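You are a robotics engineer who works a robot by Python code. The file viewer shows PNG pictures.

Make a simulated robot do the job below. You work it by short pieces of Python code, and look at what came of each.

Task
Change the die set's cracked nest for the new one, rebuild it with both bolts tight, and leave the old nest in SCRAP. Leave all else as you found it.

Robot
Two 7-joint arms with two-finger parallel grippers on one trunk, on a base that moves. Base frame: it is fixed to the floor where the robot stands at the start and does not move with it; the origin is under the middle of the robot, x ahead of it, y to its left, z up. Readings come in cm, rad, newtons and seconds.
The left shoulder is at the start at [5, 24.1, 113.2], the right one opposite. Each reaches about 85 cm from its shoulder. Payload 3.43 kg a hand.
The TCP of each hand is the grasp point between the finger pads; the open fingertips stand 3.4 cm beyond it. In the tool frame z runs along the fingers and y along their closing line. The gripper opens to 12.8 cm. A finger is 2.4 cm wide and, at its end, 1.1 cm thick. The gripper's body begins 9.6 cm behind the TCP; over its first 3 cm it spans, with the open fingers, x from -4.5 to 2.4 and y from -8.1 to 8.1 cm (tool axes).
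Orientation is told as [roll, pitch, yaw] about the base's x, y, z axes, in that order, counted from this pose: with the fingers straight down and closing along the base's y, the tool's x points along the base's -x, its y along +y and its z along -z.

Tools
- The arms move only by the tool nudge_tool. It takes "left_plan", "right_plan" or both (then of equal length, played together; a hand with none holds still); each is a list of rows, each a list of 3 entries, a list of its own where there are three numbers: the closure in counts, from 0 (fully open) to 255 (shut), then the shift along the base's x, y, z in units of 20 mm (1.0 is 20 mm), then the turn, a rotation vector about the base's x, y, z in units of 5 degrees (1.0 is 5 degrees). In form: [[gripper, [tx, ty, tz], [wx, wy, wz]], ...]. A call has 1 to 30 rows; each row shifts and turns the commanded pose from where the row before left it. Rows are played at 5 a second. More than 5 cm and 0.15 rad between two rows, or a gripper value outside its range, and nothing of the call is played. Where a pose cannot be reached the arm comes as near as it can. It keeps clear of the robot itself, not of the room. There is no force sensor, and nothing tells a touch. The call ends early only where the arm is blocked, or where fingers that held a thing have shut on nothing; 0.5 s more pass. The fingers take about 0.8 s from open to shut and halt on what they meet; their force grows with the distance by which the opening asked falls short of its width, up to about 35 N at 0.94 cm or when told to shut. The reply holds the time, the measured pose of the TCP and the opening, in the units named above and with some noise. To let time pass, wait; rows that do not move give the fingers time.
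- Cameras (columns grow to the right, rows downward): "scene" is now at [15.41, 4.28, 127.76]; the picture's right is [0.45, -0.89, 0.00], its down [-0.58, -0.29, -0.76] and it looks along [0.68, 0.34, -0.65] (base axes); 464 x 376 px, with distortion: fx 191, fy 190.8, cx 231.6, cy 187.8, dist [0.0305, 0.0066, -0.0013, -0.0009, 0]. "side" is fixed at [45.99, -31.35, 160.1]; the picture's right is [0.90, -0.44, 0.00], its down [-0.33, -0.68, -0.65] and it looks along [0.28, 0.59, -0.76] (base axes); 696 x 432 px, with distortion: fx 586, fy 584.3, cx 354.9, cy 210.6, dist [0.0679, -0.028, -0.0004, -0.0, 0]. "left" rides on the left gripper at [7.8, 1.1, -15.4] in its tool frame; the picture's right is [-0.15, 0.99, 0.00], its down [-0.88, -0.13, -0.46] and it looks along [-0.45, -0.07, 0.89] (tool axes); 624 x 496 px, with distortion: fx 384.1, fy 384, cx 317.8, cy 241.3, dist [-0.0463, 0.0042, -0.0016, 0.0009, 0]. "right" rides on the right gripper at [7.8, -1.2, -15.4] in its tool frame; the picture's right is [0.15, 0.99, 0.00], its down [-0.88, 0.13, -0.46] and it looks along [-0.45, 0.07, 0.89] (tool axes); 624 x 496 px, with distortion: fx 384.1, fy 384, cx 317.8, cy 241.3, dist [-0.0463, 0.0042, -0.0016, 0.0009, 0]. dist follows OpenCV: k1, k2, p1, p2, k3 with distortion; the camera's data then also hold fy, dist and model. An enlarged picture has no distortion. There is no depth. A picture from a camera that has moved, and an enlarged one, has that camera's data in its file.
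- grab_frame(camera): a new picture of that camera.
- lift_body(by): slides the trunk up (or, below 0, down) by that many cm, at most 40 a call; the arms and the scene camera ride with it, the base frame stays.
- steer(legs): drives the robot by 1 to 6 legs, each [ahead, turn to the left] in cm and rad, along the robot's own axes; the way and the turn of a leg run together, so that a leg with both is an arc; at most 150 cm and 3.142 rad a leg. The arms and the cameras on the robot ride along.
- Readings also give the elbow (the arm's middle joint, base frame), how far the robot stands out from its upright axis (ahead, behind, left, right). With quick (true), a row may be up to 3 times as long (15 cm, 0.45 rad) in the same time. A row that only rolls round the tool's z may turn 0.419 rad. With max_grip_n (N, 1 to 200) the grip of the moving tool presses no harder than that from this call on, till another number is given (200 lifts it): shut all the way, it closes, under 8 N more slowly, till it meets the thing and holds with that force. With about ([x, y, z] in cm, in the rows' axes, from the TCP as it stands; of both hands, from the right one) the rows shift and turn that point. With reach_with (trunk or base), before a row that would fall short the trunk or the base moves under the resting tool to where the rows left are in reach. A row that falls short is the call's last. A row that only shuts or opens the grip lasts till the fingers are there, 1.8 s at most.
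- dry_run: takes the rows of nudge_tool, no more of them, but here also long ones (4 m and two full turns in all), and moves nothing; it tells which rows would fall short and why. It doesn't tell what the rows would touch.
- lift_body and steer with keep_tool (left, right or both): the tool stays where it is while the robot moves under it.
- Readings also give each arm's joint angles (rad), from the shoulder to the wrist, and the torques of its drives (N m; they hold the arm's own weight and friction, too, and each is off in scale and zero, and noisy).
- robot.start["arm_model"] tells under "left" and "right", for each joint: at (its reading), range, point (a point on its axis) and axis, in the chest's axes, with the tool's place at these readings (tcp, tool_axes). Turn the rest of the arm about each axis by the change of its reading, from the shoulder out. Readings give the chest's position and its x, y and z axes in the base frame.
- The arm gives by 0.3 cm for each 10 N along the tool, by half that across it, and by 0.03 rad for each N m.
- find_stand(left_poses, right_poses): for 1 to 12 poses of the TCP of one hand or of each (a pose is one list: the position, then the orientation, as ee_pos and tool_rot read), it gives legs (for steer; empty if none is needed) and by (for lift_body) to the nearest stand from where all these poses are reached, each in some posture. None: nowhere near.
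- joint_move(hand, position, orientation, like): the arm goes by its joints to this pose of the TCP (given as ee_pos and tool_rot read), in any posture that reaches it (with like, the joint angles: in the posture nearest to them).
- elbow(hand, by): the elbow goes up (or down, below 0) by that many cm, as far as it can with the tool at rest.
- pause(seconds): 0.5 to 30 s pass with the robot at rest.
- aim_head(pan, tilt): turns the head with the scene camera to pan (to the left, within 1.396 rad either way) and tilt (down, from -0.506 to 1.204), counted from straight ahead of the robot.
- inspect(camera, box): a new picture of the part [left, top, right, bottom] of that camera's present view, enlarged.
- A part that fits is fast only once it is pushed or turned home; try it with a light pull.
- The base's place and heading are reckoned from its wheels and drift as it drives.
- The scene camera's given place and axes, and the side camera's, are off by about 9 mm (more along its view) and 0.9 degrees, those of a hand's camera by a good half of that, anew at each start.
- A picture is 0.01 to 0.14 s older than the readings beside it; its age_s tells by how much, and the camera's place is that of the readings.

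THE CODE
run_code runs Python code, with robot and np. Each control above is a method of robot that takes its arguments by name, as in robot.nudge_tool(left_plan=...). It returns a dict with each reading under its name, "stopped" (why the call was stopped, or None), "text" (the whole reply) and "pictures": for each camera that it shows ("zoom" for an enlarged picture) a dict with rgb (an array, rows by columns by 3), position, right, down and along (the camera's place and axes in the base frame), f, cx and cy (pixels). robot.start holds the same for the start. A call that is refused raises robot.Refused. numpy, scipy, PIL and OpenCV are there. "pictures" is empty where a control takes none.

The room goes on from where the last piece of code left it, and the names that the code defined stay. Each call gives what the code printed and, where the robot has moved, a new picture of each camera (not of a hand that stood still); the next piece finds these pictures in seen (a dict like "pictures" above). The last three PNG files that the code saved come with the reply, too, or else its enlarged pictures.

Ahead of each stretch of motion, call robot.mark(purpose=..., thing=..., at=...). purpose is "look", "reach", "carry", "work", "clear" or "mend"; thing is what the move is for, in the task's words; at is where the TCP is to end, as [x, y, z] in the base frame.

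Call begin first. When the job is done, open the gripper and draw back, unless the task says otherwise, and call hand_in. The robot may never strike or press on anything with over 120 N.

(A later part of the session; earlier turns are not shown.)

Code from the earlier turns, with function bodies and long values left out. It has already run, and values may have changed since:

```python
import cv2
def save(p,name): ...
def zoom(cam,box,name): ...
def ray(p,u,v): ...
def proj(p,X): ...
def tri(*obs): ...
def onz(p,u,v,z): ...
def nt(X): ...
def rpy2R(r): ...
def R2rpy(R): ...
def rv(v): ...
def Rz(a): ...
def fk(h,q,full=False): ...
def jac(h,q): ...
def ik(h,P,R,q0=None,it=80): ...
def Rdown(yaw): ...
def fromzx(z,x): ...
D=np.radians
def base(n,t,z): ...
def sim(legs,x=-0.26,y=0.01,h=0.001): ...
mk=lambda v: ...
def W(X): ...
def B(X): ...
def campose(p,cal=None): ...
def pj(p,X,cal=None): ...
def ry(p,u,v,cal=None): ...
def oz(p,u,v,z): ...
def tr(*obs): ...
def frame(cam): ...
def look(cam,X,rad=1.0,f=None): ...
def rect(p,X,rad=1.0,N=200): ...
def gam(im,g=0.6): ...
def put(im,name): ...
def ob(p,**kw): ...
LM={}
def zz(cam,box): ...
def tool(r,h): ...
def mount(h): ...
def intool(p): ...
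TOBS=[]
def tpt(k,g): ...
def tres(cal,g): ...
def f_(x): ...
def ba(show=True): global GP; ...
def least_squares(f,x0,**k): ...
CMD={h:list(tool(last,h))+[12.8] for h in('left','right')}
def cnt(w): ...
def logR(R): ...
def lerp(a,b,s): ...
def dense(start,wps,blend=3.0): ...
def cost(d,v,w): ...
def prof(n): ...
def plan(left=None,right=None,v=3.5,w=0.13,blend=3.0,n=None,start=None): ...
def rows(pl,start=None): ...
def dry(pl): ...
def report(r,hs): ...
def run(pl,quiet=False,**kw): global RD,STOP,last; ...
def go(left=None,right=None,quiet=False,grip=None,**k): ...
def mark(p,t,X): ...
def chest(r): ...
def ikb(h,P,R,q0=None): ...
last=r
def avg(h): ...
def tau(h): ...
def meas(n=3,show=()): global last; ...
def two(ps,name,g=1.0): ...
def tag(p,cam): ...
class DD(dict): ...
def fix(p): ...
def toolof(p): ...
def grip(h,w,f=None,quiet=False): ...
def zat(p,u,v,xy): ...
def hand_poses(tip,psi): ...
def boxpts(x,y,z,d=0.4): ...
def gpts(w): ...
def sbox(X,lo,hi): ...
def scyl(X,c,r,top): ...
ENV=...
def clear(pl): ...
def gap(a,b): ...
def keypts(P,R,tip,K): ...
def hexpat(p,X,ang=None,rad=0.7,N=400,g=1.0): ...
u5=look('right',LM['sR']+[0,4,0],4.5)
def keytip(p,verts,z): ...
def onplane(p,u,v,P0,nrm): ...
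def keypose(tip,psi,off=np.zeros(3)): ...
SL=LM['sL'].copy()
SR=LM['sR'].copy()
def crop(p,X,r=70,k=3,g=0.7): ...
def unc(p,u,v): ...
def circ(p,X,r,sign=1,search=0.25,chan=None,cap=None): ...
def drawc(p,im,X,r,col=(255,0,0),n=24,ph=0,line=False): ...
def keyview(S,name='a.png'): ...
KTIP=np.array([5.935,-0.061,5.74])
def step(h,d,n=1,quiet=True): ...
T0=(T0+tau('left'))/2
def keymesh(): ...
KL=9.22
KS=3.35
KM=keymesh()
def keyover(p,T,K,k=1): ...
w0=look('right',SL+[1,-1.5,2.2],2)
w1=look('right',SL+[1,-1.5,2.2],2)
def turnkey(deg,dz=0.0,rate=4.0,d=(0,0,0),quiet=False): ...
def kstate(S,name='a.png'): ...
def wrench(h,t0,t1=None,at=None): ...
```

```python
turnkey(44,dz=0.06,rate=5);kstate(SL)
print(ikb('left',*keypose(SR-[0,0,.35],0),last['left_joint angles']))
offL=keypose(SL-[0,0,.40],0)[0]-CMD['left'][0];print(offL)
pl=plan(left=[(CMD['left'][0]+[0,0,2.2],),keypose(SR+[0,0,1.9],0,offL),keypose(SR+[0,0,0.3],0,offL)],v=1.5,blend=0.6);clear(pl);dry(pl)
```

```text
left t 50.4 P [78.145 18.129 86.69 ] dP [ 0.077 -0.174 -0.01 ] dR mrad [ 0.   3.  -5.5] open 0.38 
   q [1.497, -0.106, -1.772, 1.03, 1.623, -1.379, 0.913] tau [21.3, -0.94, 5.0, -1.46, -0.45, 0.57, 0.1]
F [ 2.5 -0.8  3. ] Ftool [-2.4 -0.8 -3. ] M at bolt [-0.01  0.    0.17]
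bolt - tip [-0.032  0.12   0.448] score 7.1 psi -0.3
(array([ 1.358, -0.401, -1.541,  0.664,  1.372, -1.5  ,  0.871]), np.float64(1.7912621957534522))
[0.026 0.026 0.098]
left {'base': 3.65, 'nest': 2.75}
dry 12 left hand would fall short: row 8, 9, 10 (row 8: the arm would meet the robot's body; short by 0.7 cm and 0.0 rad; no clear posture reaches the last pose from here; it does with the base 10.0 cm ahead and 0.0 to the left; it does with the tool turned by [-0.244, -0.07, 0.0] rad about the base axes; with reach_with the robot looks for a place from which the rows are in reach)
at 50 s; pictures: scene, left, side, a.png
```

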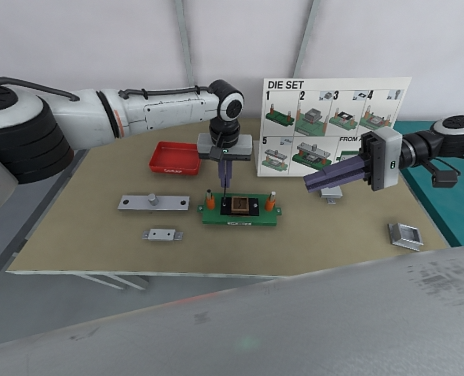

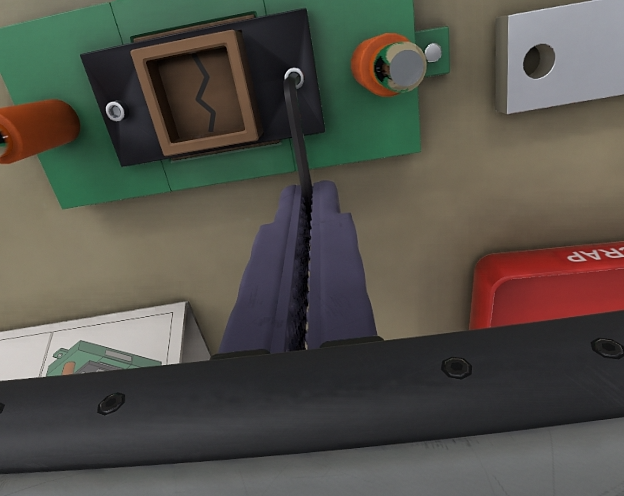

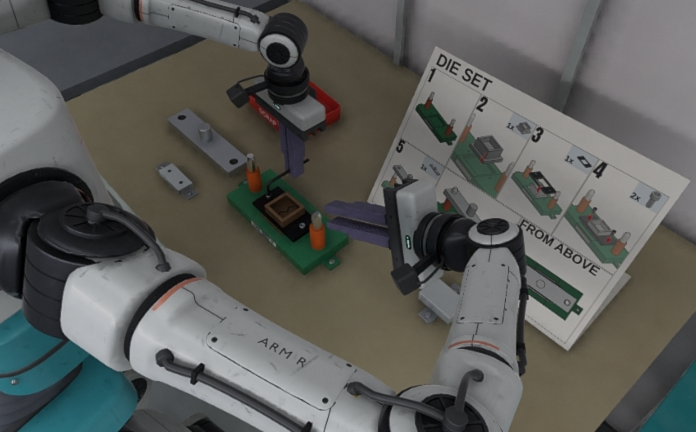

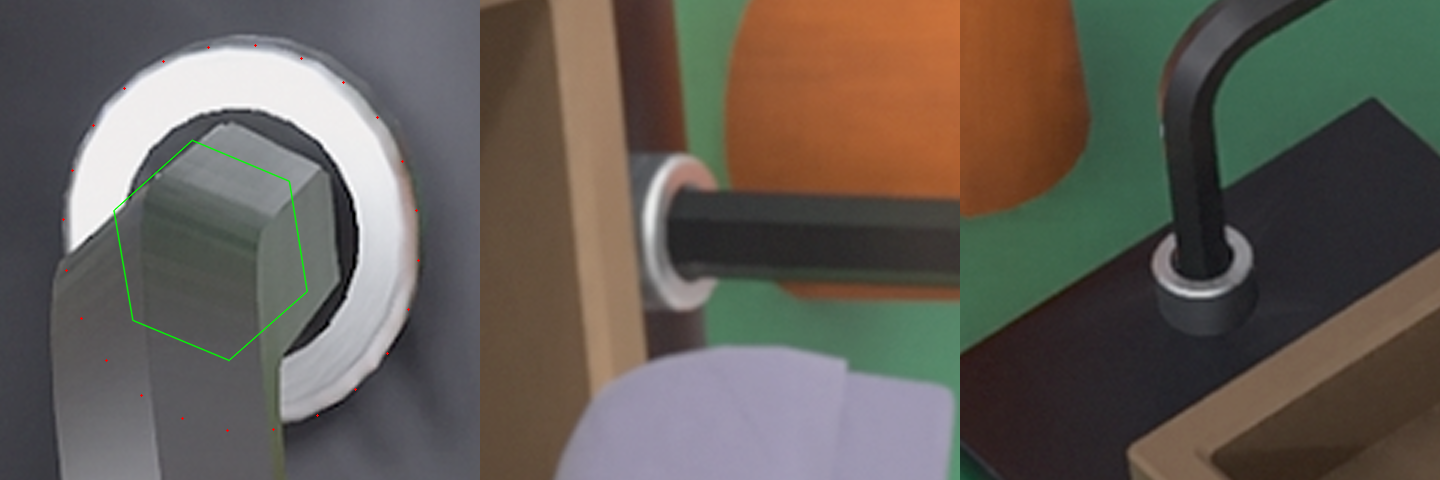

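```python
offL=np.array([0.03,0.0,0.05])
pl=plan(left=[(CMD['left'][0]+[-0.02,0.1,0.3],),(CMD['left'][0]+[-0.02,0.1,2.3],),keypose(SR+[0,0,2.0],D(60),offL),keypose(SR+[0,0,0.3],D(60),offL)],v=1.2,blend=0.6);clear(pl);dry(pl)
print(min(gap(p,CMD['right']) for p in pl['left']),gap(list(keypose(SR,D(105)))+[.4],CMD['right']),min(ENV['nest'](np.array([p[0]+p[1]@KTIP]))[0] for p in pl['left']))
mark('carry','hex key to the right bolt',keypose(SR-[0,0,.35],D(60))[0]);run(pl);T0=tau('left').copy()
err=keyview(SR)
```

```text
left {'base': 3.58, 'nest': 1.68}
dry 14 every row is in reach
6.19 5.8 1.037830801968056
left t 53.7 P [74.985 13.961 87.64 ] dP [-0.038 -0.138  0.193] dR mrad [ 1.5 -5.5 -0.6] open 0.38 
   q [1.527, -0.148, -1.789, 1.143, 1.63, -1.351, 2.115] tau [18.07, -0.71, 4.25, -0.6, -0.31, 0.21, -0.09]
bolt - tip [ 0.029  0.089 -0.411] score 6.3 psi 59.9
at 54 s; pictures: scene, left, side, a.png
```

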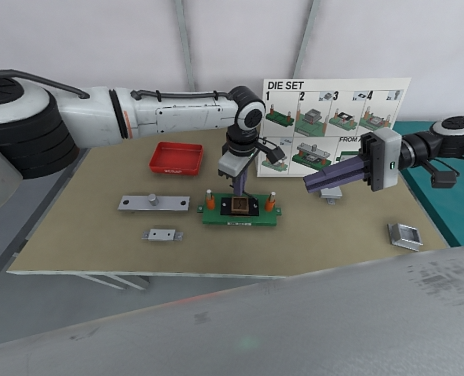

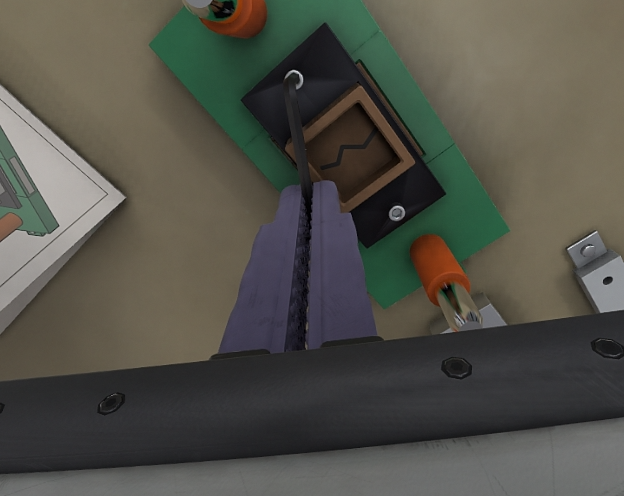

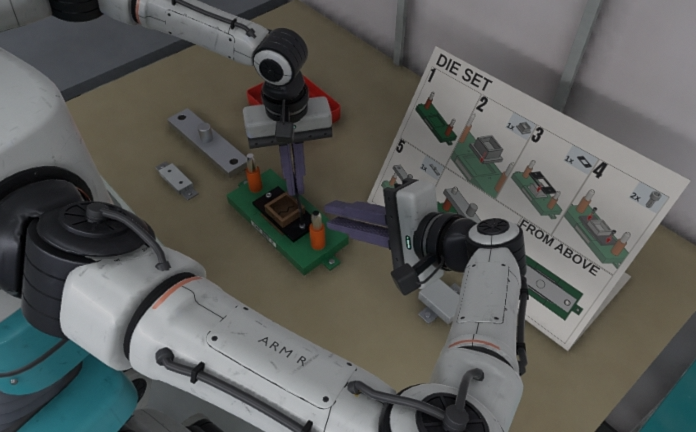

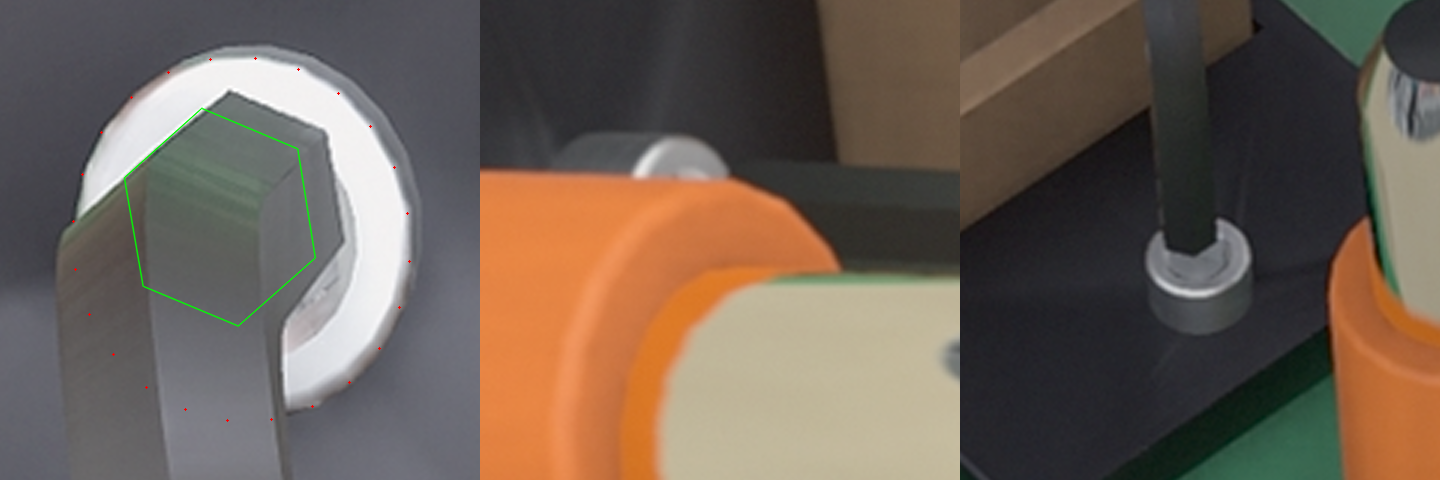

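```python
def keyview(S,name='a.png',cams=('side','scene','right')):
    global KV
    v1=look('left',S,1);KV=v1;P,R=toolof(v1);C,sc=circ(v1,S,0.49);T=P+R@KTIP;psi=np.arctan2(-R[1,0],-R[0,0])
    im=crop(v1,C,r=80,k=3);drawc(v1,im,C,0.49);drawc(v1,im,T,0.2887,(0,255,0),6,psi,True);ims=[im]
    for cam in cams:
        v=look(cam,S,1) if len(ims)<3 else None
        if v is not None: ims.append(crop(v,S+[0,0,1.0],r=80,k=3) if cam!='scene' else crop(v,S+[0,0,1.0],r=40,k=6))
    put(np.hstack(ims),name);print('bolt - tip',C-T,'score',sc,'psi',round(np.degrees(psi),1));return C-T
def setkey(verts,z=None):
    global KTIP
    KTIP=keytip(KV,[unc(KV,*v) for v in verts],KTIP[2] if z is None else z)[0];print('KTIP',KTIP)
keyview(SR);setkey([(229,91),(326,131),(344,241)],5.68);err=keyview(SR)
x1=look('left',SL,1);put(hexpat(x1,circ(x1,SL,.49)[0]),'b.png')
step('left',[err[0]*0.8,err[1]*0.8,-0.36],n=2,quiet=False);T0=(T0+tau('left'))/2
err=keyview(SR)
```

```text
bolt - tip [ 0.029  0.089 -0.411] score 6.3 psi 59.9
KTIP [5.969 0.03  5.68 ]
bolt - tip [ 0.121  0.072 -0.471] score 6.0 psi 59.9
left t 54.4 P [75.03  14.042 87.17 ] dP [-0.09  -0.115  0.083] dR mrad [ 0.1 -5.8 -3.6] open 0.38 
   q [1.518, -0.152, -1.792, 1.133, 1.625, -1.346, 2.108] tau [18.43, -0.86, 4.36, -0.33, -0.36, 0.23, -0.05]
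bolt - tip [0.006 0.057 0.022] score 6.1 psi 59.8
at 54 s; pictures: scene, left, side, b.png, a.png
```

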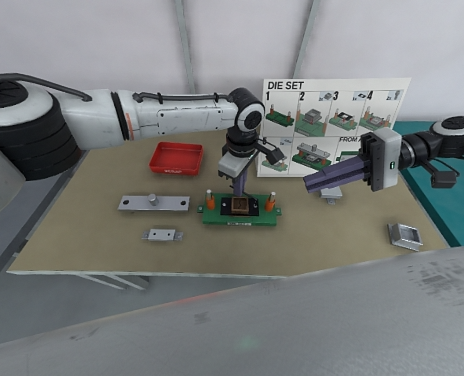

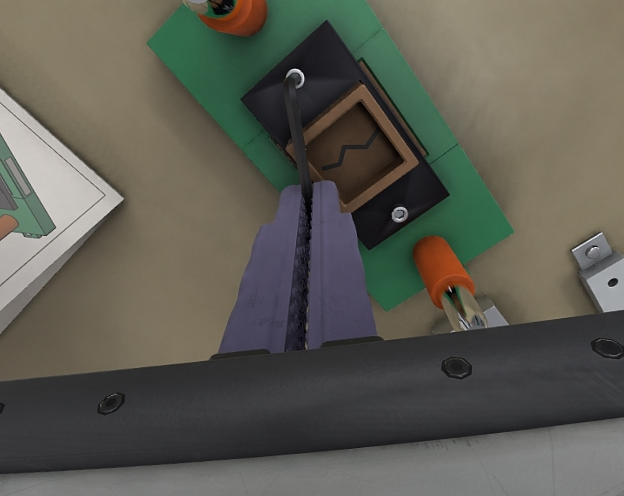

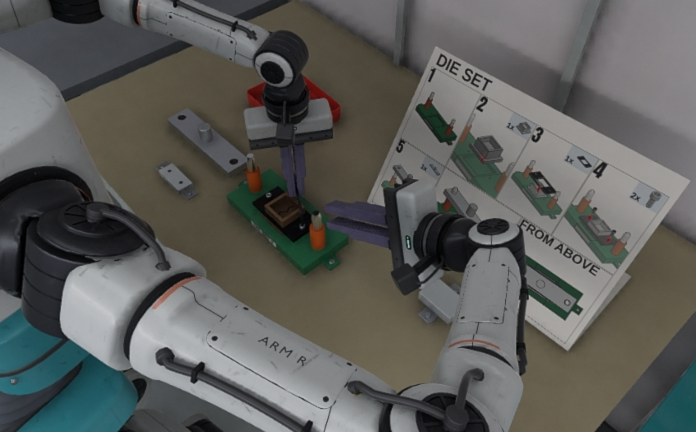

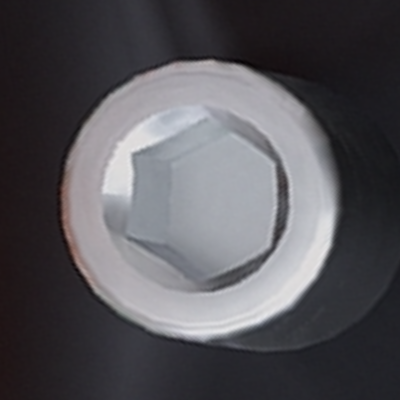

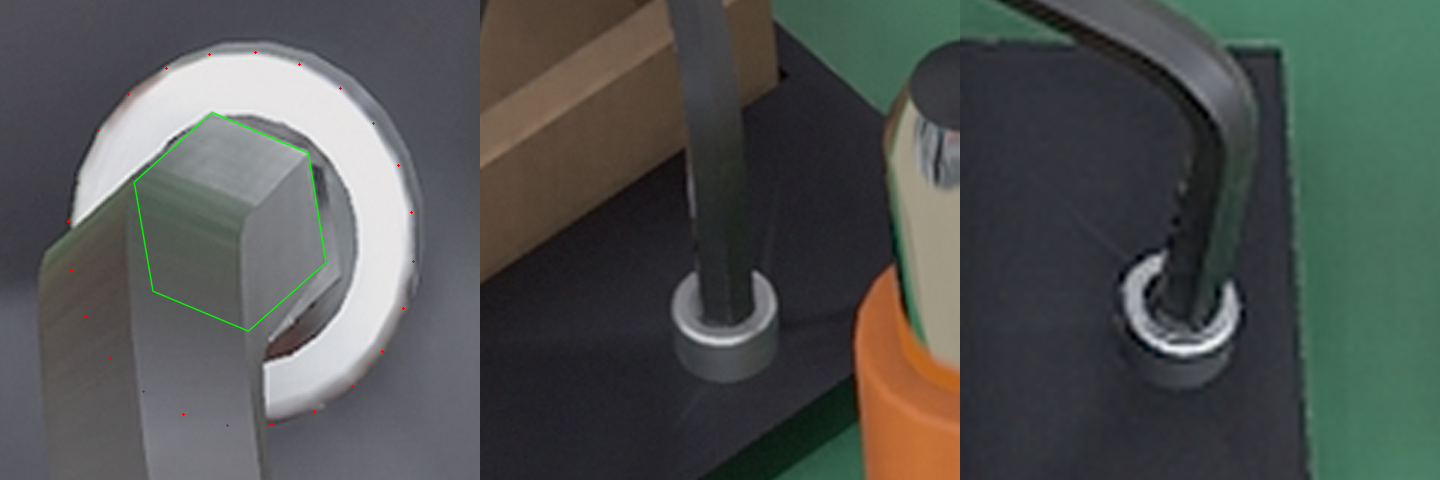

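```python
mark('work','right bolt',keypose(SR-[0,0,.35],D(105))[0])
step('left',[0.0,0.045,-0.1],n=1,quiet=False)
err=keyview(SR)
if np.linalg.norm(err[:2])<0.045:
    step('left',[err[0]*.6,err[1]*.6,-0.27],n=2,quiet=False);kstate(SR,'b.png')
```

```text
left t 54.9 P [75.117 14.089 87.1  ] dP [-0.002 -0.113  0.113] dR mrad [ 2.  -4.6 -0.6] open 0.38 
   q [1.517, -0.148, -1.794, 1.136, 1.623, -1.344, 2.108] tau [18.14, -0.14, 4.3, -0.07, -0.28, 0.19, -0.11]
bolt - tip [ 0.008 -0.02   0.038] score 6.7 psi 59.9
left t 55.6 P [75.14  13.956 86.77 ] dP [ 0.016 -0.234  0.053] dR mrad [ 0.2 -3.6 -1.6] open 0.38 
   q [1.511, -0.15, -1.796, 1.133, 1.62, -1.34, 2.108] tau [18.12, -1.09, 4.04, -0.71, -0.27, 0.12, -0.13]
F [-0.3  0.2 -0.3] Ftool [-0.   0.4  0.3] M at bolt [-0.01  0.01 -0.03]
bolt - tip [ 0.014 -0.018  0.326] score 6.6 psi 59.9
at 56 s; pictures: scene, left, side, a.png, b.png
```

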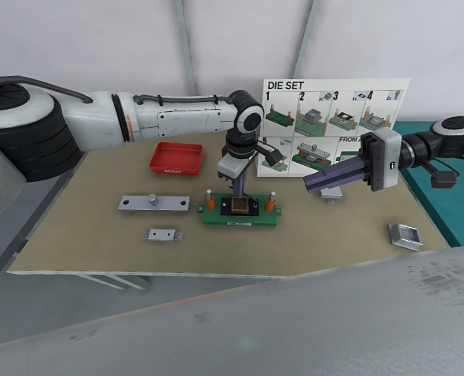

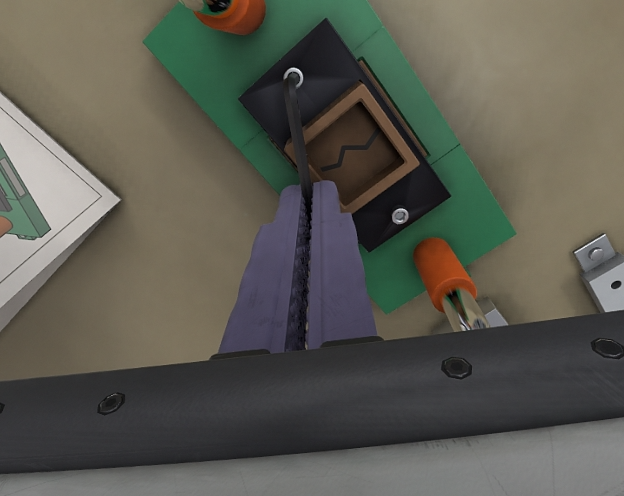

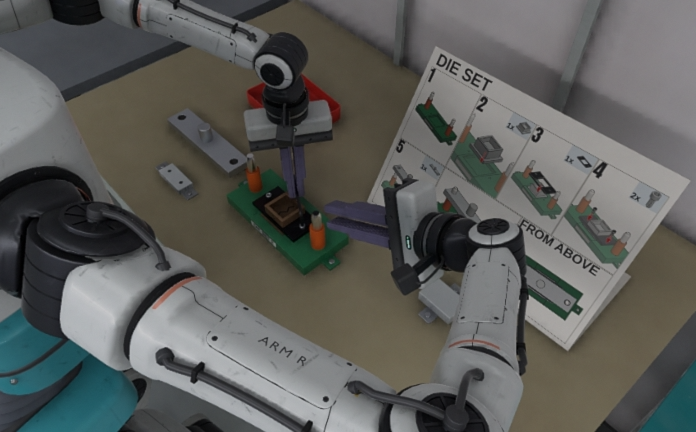

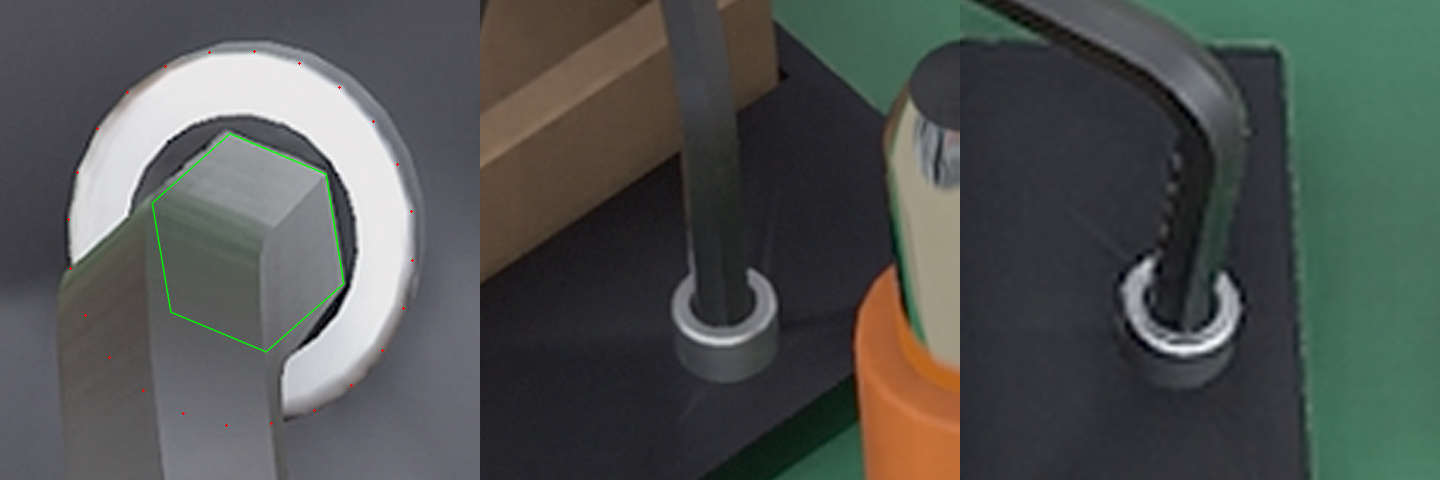

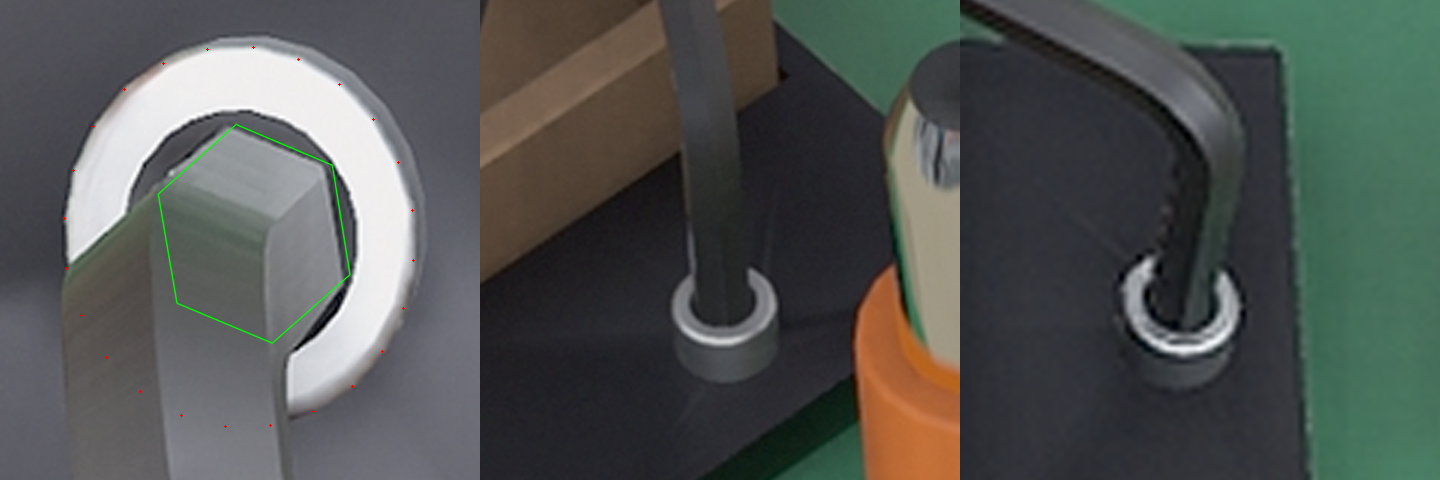

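```python
def kmeas(S):
    v1=look('left',S,1);P,R=toolof(v1);C,sc=circ(v1,S,0.49);F,M=wrench('left',T0,at=S);Pm,Rm=avg('left')
    psi=np.degrees(np.arctan2(-CMD['left'][1][1,0],-CMD['left'][1][0,0]))
    print('psi %.1f'%psi,'lag mrad %.1f'%(logR(Rm@CMD['left'][1].T)[2]*1000),'bolt in tool',np.round(R.T@(C-P),2),'Ft',np.round(R.T@F,1),'Mz',M[2],'t7',last['left_joint torques'][6],'open',last['left_opening'])
    return crop(v1,C,r=80,k=2)
ims=[kmeas(SR)]
for i in range(5):
    turnkey(2,dz=-0.03 if i==0 else 0,quiet=True);ims.append(kmeas(SR))
put(np.vstack([np.hstack(ims[:3]),np.hstack(ims[3:])]),'a.png')
```

```text
psi 60.0 lag mrad -1.6 bolt in tool [5.98 0.01 5.35] Ft [-0.   0.4  0.3] Mz -0.03 t7 -0.13 open 0.38
psi 62.0 lag mrad -4.6 bolt in tool [5.96 0.03 5.34] Ft [ 0.8  0.2 -0.5] Mz -0.01 t7 -0.1 open 0.38
psi 64.0 lag mrad -2.4 bolt in tool [5.97 0.03 5.31] Ft [ 0.3  0.6 -0.4] Mz 0.02 t7 -0.1 open 0.38
psi 66.0 lag mrad -3.3 bolt in tool [5.97 0.03 5.3 ] Ft [-0.3  0.8 -1.3] Mz -0.03 t7 -0.16 open 0.38
psi 68.0 lag mrad -1.2 bolt in tool [5.97 0.01 5.32] Ft [ 0.5  1.5 -1.4] Mz 0.07 t7 -0.09 open 0.38
psi 70.0 lag mrad -0.2 bolt in tool [ 5.97 -0.03  5.28] Ft [-0.1  0.9 -1. ] Mz 0.05 t7 -0.08 open 0.38
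at 58 s; pictures: scene, left, side, a.png
```

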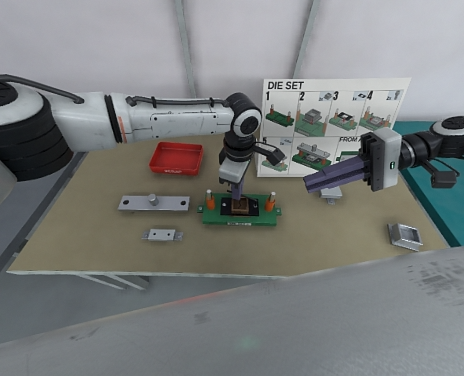

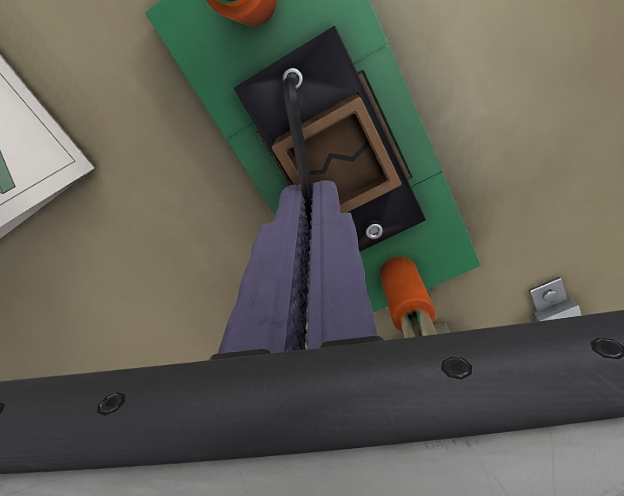

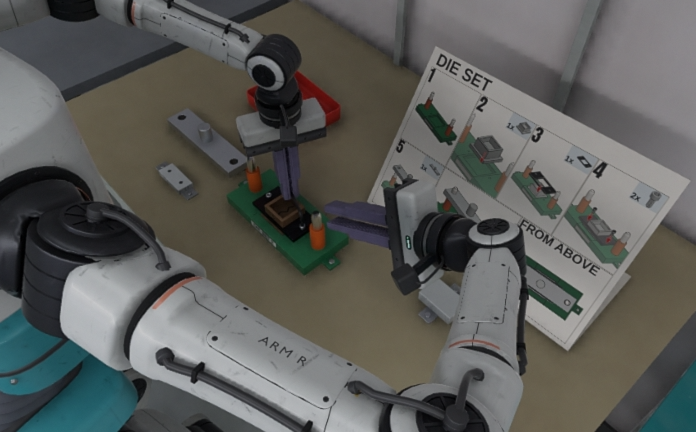

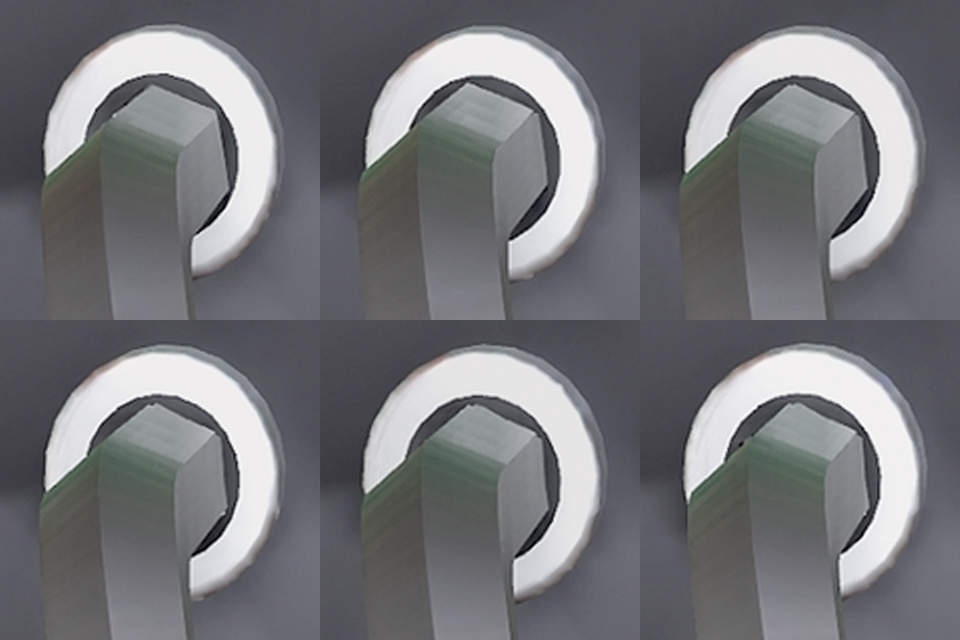

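```python
ims=[]
for i in range(6):
    turnkey(2.5,quiet=True);ims.append(kmeas(SR))
put(np.vstack([np.hstack(ims[:3]),np.hstack(ims[3:])]),'a.png')
```

```text
psi 72.5 lag mrad 1.2 bolt in tool [ 5.97 -0.03  5.32] Ft [ 0.9  1.6 -0.9] Mz -0.01 t7 -0.19 open 0.38
psi 75.0 lag mrad -1.4 bolt in tool [ 5.96 -0.04  5.38] Ft [-0.5  1.5 -1.8] Mz 0.03 t7 -0.13 open 0.38
psi 77.5 lag mrad -1.0 bolt in tool [ 5.96 -0.03  5.35] Ft [ 0.9  0.4 -0.8] Mz 0.01 t7 -0.09 open 0.38
psi 80.0 lag mrad -3.7 bolt in tool [ 5.97 -0.01  5.24] Ft [ 0.1 -0.  -0.9] Mz 0.03 t7 -0.04 open 0.38
psi 82.5 lag mrad -5.4 bolt in tool [ 5.97 -0.    5.27] Ft [-1.4 -0.1 -1.9] Mz 0.04 t7 -0.03 open 0.38
psi 85.0 lag mrad -0.0 bolt in tool [ 5.96 -0.01  5.33] Ft [-2.1 -1.  -3.3] Mz 0.05 t7 0.05 open 0.38
at 62 s; pictures: scene, left, side, a.png
```

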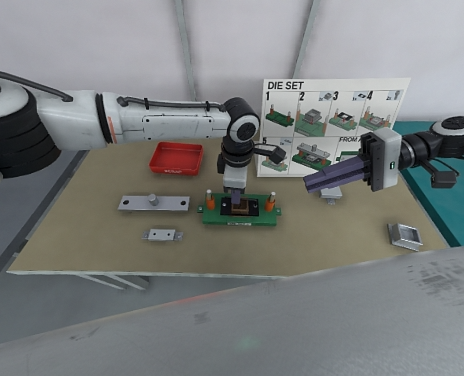

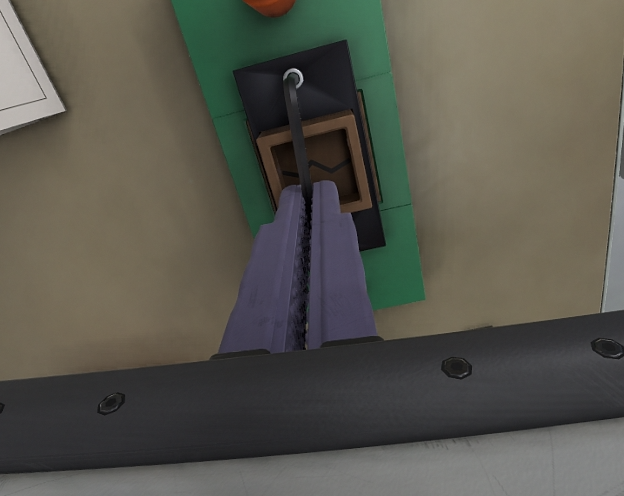

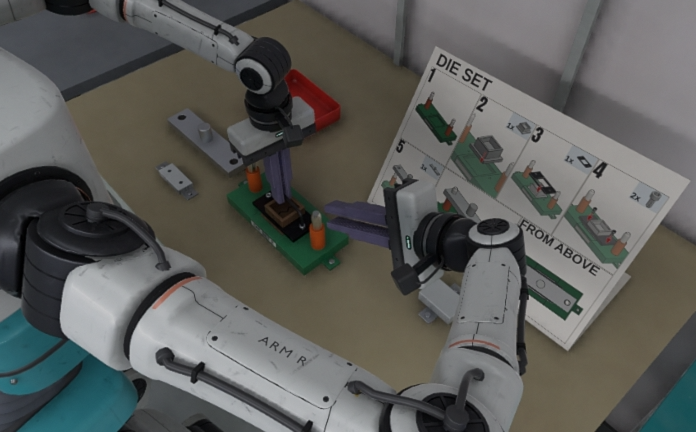

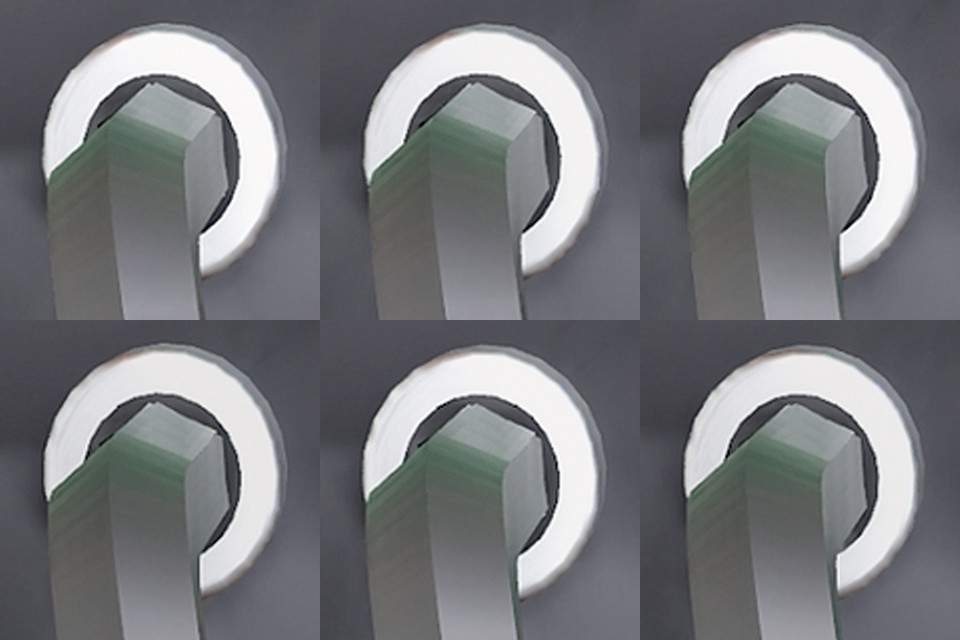

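```python
turnkey(20,rate=5,dz=0.02);kmeas(SR)
LPARK=np.array([66,62,92.])
mark('clear','hex key',LPARK)
go(left=[(CMD['left'][0]+[0,0,0.5],),(CMD['left'][0]+[0,0,9.5],Rdown(D(85)))],v=2.5,blend=0.3)
y1=look('left',SR,1);y2=look('left',SL,1)
put(np.hstack([hexpat(y1,circ(y1,SR,.49)[0]),hexpat(y2,SL)]),'a.png')
print(last['right_joint angles'])
for S in (SR,SL,LM['hL'],LM['hR']): print(ikb('right',[S[0],S[1],84.4],Rdown(0)))
print({k:LM[k] for k in ('cFL','cFR','cBL','oFL','oFR','pL','pR','hL','bFL')})
```

```text
left t 63.5 P [70.523 14.611 86.69 ] dP [-0.006 -0.208 -0.017] dR mrad [-1.7  2.6 -5.1] open 0.38 
   q [1.861, -0.204, -2.206, 1.405, 2.053, -0.96, 2.971] tau [17.25, 2.43, 3.69, -4.31, -0.55, 0.19, -0.03]
psi 105.0 lag mrad -5.1 bolt in tool [ 5.98 -0.07  5.23] Ft [-0.9 -2.6 -2.1] Mz -0.03 t7 -0.03 open 0.38
left t 65.1 P [70.337 14.687 96.33 ] dP [-0.192 -0.131  0.123] dR mrad [-0. -0.  1.] open 0.38 
   q [2.0, -0.129, -2.03, 1.435, 2.107, -1.168, 2.616] tau [16.68, 3.68, 3.97, -4.0, -0.33, 0.1, -0.17]
[1.051, 1.52, -1.426, 1.799, 2.695, -1.103, 0.089]
(array([ 1.332,  0.681, -1.637,  1.891,  1.324, -1.426,  1.454]), np.float64(1.7187314818739796e-14))
(array([ 1.37 ,  0.379, -1.668,  1.672,  1.366, -1.421,  1.537]), np.float64(2.945824592467585e-14))
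(array([ 1.316, -0.26 , -1.644,  1.185,  1.344, -1.473,  1.684]), np.float64(7.194987076396261e-15))
(array([ 1.346, -0.123, -1.679,  1.389,  1.364, -1.454,  1.755]), np.float64(1.616947864934809e-14))
{'cFL': array([69.135, 19.34 , 80.947]), 'cFR': array([69.169,  7.778, 80.967]), 'cBL': array([74.987, 19.353, 80.957]), 'oFL': array([69.587, 16.036, 82.5  ]), 'oFR': array([69.64 , 11.051, 82.509]), 'pL': array([72.028, 22.362, 88.401]), 'pR': array([72.059,  4.799, 88.405]), 'hL': array([63.008, 37.535, 79.138]), 'bFL': array([67.064, 24.531, 80.126])}
at 65 s; pictures: scene, left, side, a.png
```

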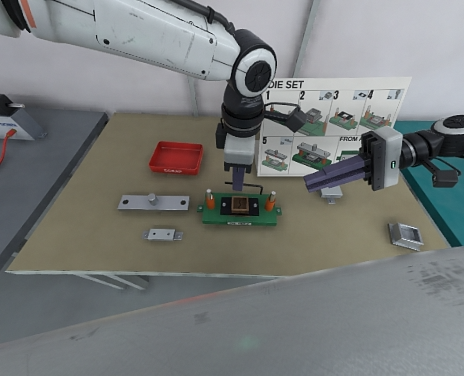

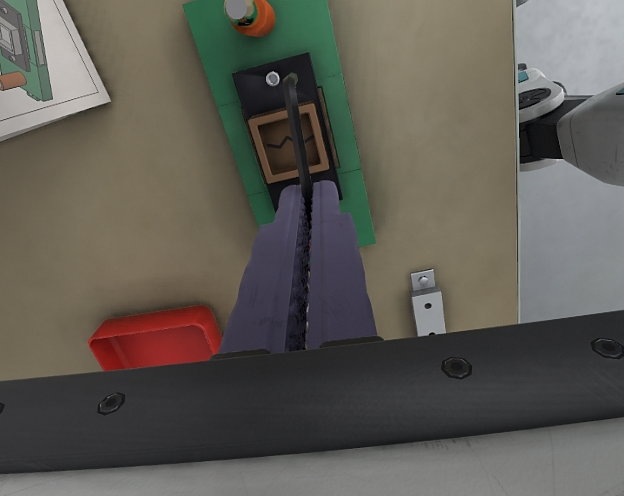

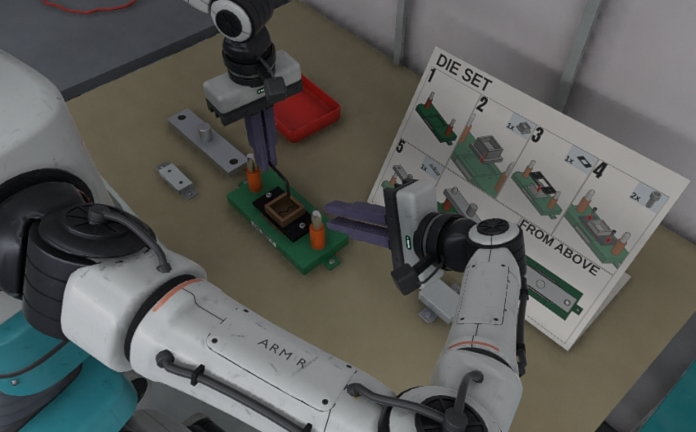

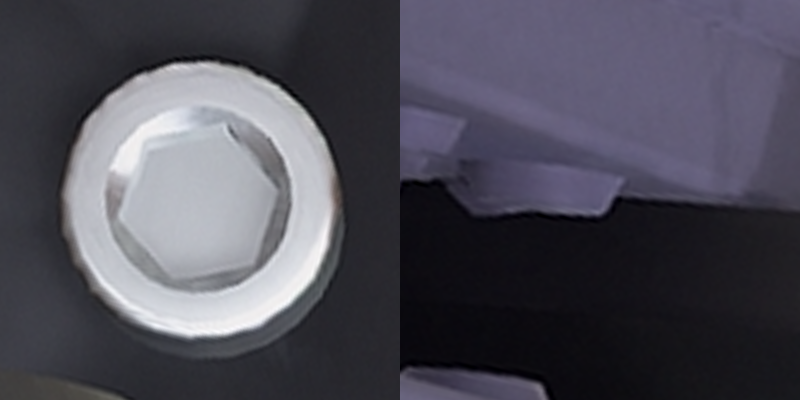

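```python
ENV['nest']=lambda X:sbox(X,[69.58,11.03,70],[74.62,16.06,82.52]);ENV['table']=lambda X:sbox(X,[52,-45,70],[115,70,78.08]);ENV['base']=lambda X:sbox(X,[67.1,2.5,70],[77.1,24.5,80.13])
Y0=D(-55)
pl=plan(left=[([68,45,96],Rdown(D(45))),(LPARK,Rdown(D(20)))],right=[([SR[0],SR[1],94],Rdown(Y0),1.6)],v=3.5,blend=5);clear(pl);print(min(gap(a,b) for a,b in zip(pl['left'],pl['right'])))
st={h:pl[h][-1] for h in pl};p2=plan(right=[([SR[0],SR[1],85.3],)],v=2.5,start=st);clear(p2)
pl={'right':pl['right']+p2['right'],'left':pl['left']+[pl['left'][-1]]*len(p2['right'])};dry(pl)
clear({'right':[[np.array([SR[0],SR[1],84.45]),Rdown(a),1.45] for a in np.linspace(0,np.pi,19)]})
```

```text
left {}
right {'postR': 2.37}
13.43
right {'table': 3.82, 'base': 1.77, 'postR': 0.86, 'nest': 0.11}
dry 23 every row is in reach
right {'table': 2.97, 'base': 0.92, 'postR': 0.13, 'nest': -0.0}
at 65 s; pictures: scene, side
```

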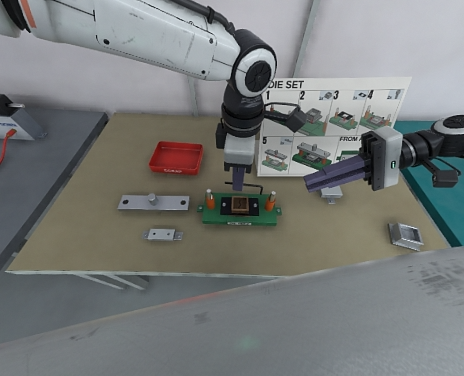

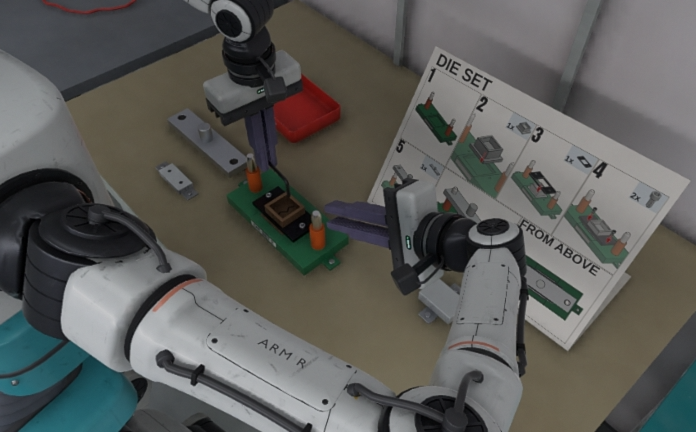

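```python
pr=plan(right=[([SR[0],SR[1],95],Rdown(Y0),1.5),([SR[0],SR[1],85.4],)],v=3.0,blend=3)['right']
plf=plan(left=[([68,45,96],Rdown(D(45))),(LPARK,Rdown(D(20)))],v=3.3,blend=5)['left']
pl={'right':pr,'left':plf+[plf[-1]]*(len(pr)-len(plf))};print(len(pr),len(plf),min(gap(a,b) for a,b in zip(pl['left'],pl['right'])));clear(pl)
mark('reach','right bolt',[SR[0],SR[1],84.45]);run(pl)
r1=look('right',SR,1);r2=look('right',SL,1);r3=look('right',LM['cFR'],1);r4=look('right',LM['bFR'],1)
two([p for p in(r1,r2) if p],'a.png',.7);two([p for p in(r3,r4) if p],'b.png',.7)
r5=look('scene',SR,1);r6=look('side',SR+[0,0,1],1);put(np.hstack([cv2.resize(gam(r5['rgb']),(530,434)),gam(r6['rgb'])]),'c.png')
```

```text
17 18 13.35
right {'table': 3.92, 'base': 1.87, 'postR': 0.9, 'nest': 0.14}
left {}
Traceback (most recent call last):
  File "code60", line 5, in <module>
    mark('reach','right bolt',[SR[0],SR[1],84.45]);run(pl)
                                                   ~~~^^^^
  File "code21", line 60, in run
    r=robot.nudge_tool(**rows(sub),**kw);last=r;STOP+=1;RD=[r]
Refused: give rows for one hand, or as many for the one as for the other
at 65 s; pictures: none, as the robot has not moved
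```

```python
def both(l,r,dl=0,dr=0):
    l=[list(CMD['left'])]*dl+l;r=[list(CMD['right'])]*dr+r;n=max(len(l),len(r));return {'left':l+[l[-1]]*(n-len(l)),'right':r+[r[-1]]*(n-len(r))}
run(both(plf,pr))
r1=look('right',SR,1);r2=look('right',SL,1);r3=look('right',LM['cFR'],1);r4=look('right',LM['bFR'],1)
two([p for p in(r1,r2) if p],'a.png',.7);two([p for p in(r3,r4) if p],'b.png',.7)
r5=look('scene',SR,1);r6=look('side',SR+[0,0,1],1);put(np.hstack([cv2.resize(gam(r5['rgb']),(530,434)),gam(r6['rgb'])]),'c.png')
```

```text
left t 69.0 P [66.043 61.83  91.91 ] dP [ 0.043 -0.17  -0.09 ] dR mrad [ 4.8 -1.4  2.5] open 0.38 
   q [1.911, 1.082, -2.135, 1.655, 1.707, -1.3, 0.641] tau [15.64, -3.88, 4.85, -1.28, -0.34, 0.04, -0.03]
right t 69.0 P [71.931  8.864 85.36 ] dP [-0.161  0.014 -0.04 ] dR mrad [5.7 4.  1.5] open 1.42 
   q [1.396, 0.682, -1.689, 1.902, 1.368, -1.396, 2.421] tau [12.5, 1.27, 5.86, 1.24, 0.02, -0.11, -0.05]
at 69 s; pictures: scene, right, left, side, a.png, b.png, c.png
```

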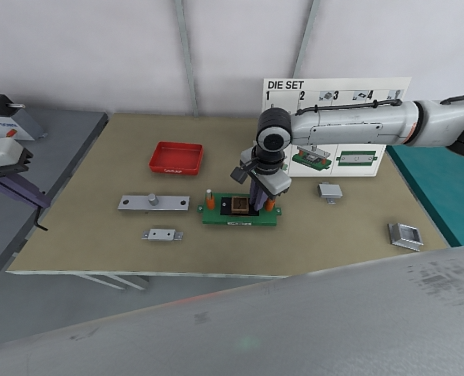

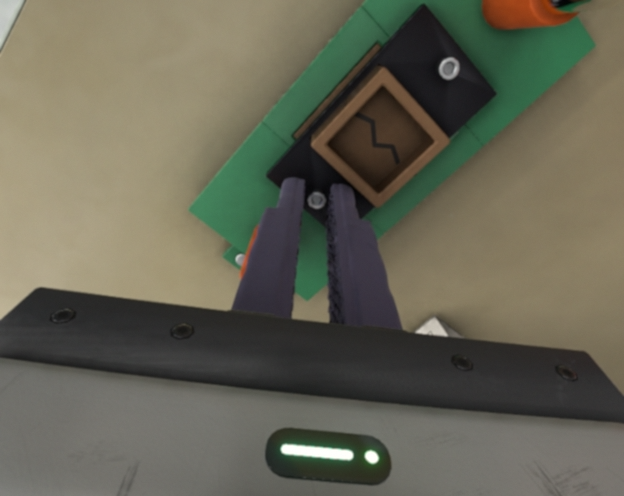

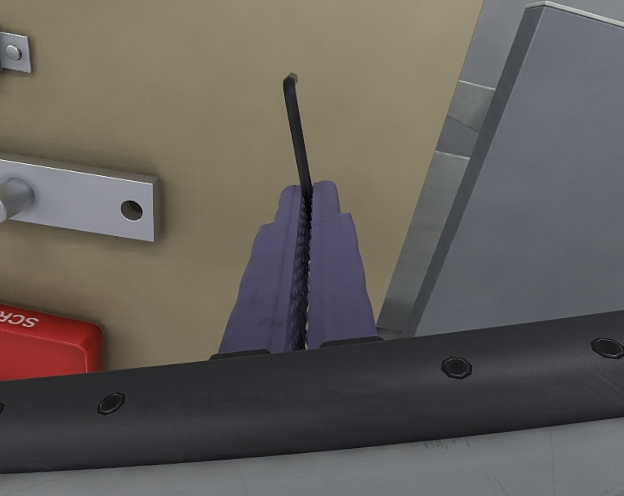

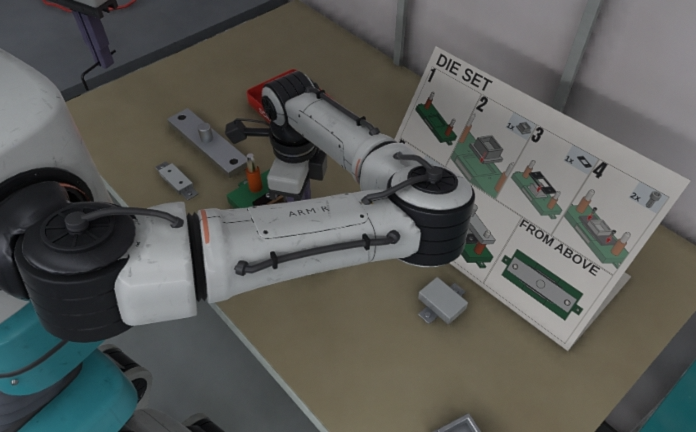

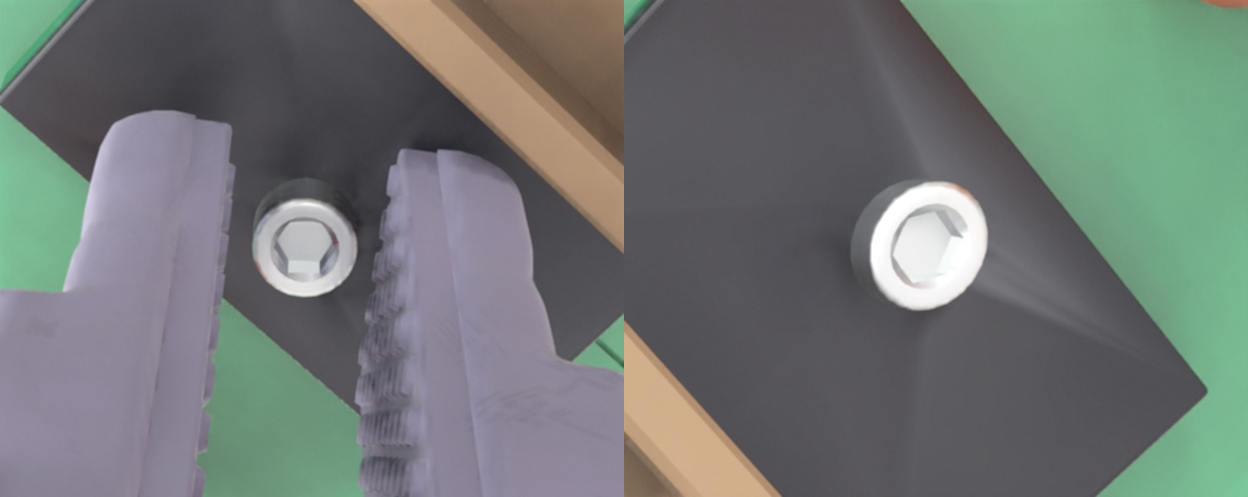

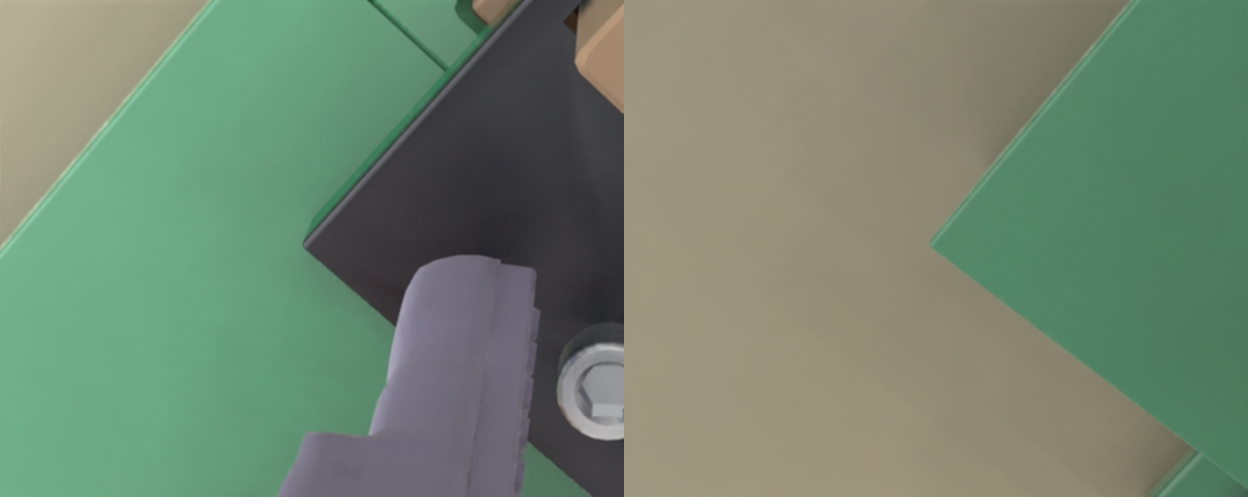

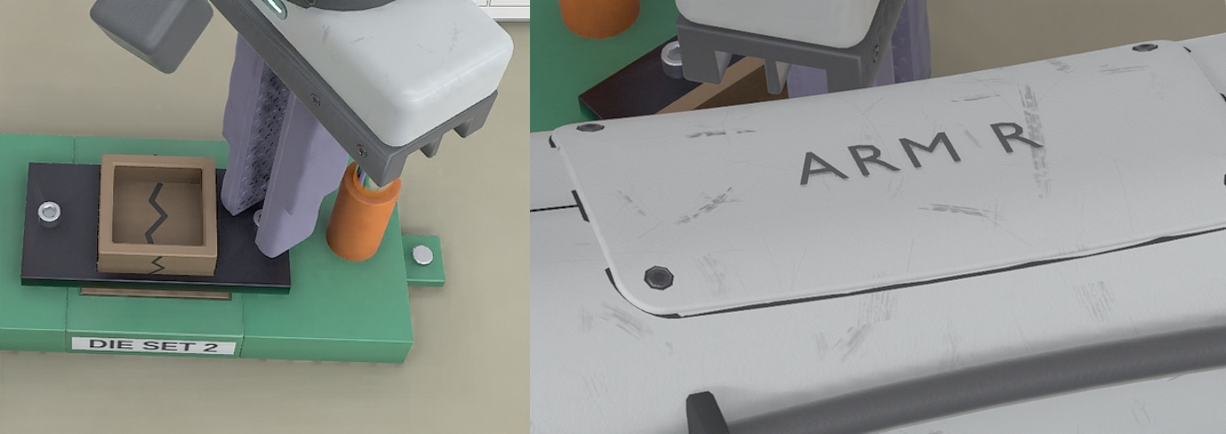

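```python
ob(r1,sR=(304.5,247));ob(r2,sL=(929-624,245.5),cBL=(1209-624,392));ob(r3,cFR=(303,247));ob(r4,bFR=(930-624,245))
TOBS.append((intool(r1),('tip',1,-1,1.42),(232,124)));TOBS.append((intool(r1),('tip',1,1,1.42),(399,148)))
ba(['sL','sR','cFR','hL','hR'])
P,R=toolof(fix(r1));print('true-cmd',P-CMD['right'][0],logR(R@CMD['right'][1].T)*1000,'bolt in tool',R.T@(LM['sR']-P))
SL=LM['sL'].copy();SR=LM['sR'].copy();ZC=LM['cFR'][2]
tipc=P+R@[0,0,3.4];d_=np.array([SR[0],SR[1],ZC+0.12])-tipc;print(d_)
```

```text
cost 57.0 n 297 outliers [('right', 0, 'bFL', array([-1.1,  3.1]))] GP [1.173 0.065 3.385]
left [0.341 0.332 0.646] [ 1.504 -1.114  3.647  0.621] sd [0.022 0.032 0.057]
right [ 0.226  0.476 -0.899] [-7.73  -5.313  0.639 -0.919] sd [0.017 0.033 0.066]
scene [-0.145  0.73  -0.317] [ -2.464   8.363 -18.937   0.467] sd [0.145 0.248 0.235]
side [ 0.409 -0.292  0.647] [-6.152  6.697 -5.061 -0.037] sd [0.267 0.31  0.419]
cFR [69.162  7.777 80.973] [0.029 0.028 0.048]
hL [63.012 37.524 79.136] [0.039 0.04  0.057]
hR [63.025 33.529 79.133] [0.037 0.036 0.056]
sL [72.07  18.267 81.548] [0.031 0.028 0.05 ]
sR [72.093  8.861 81.543] [0.031 0.028 0.05 ]
true-cmd [-0.067 -0.012 -0.101] [5.343 1.733 2.216] bolt in tool [-0.04   0.063  3.756]
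[ 0.074  0.005 -0.806]
at 69 s; pictures: none, as the robot has not moved
```

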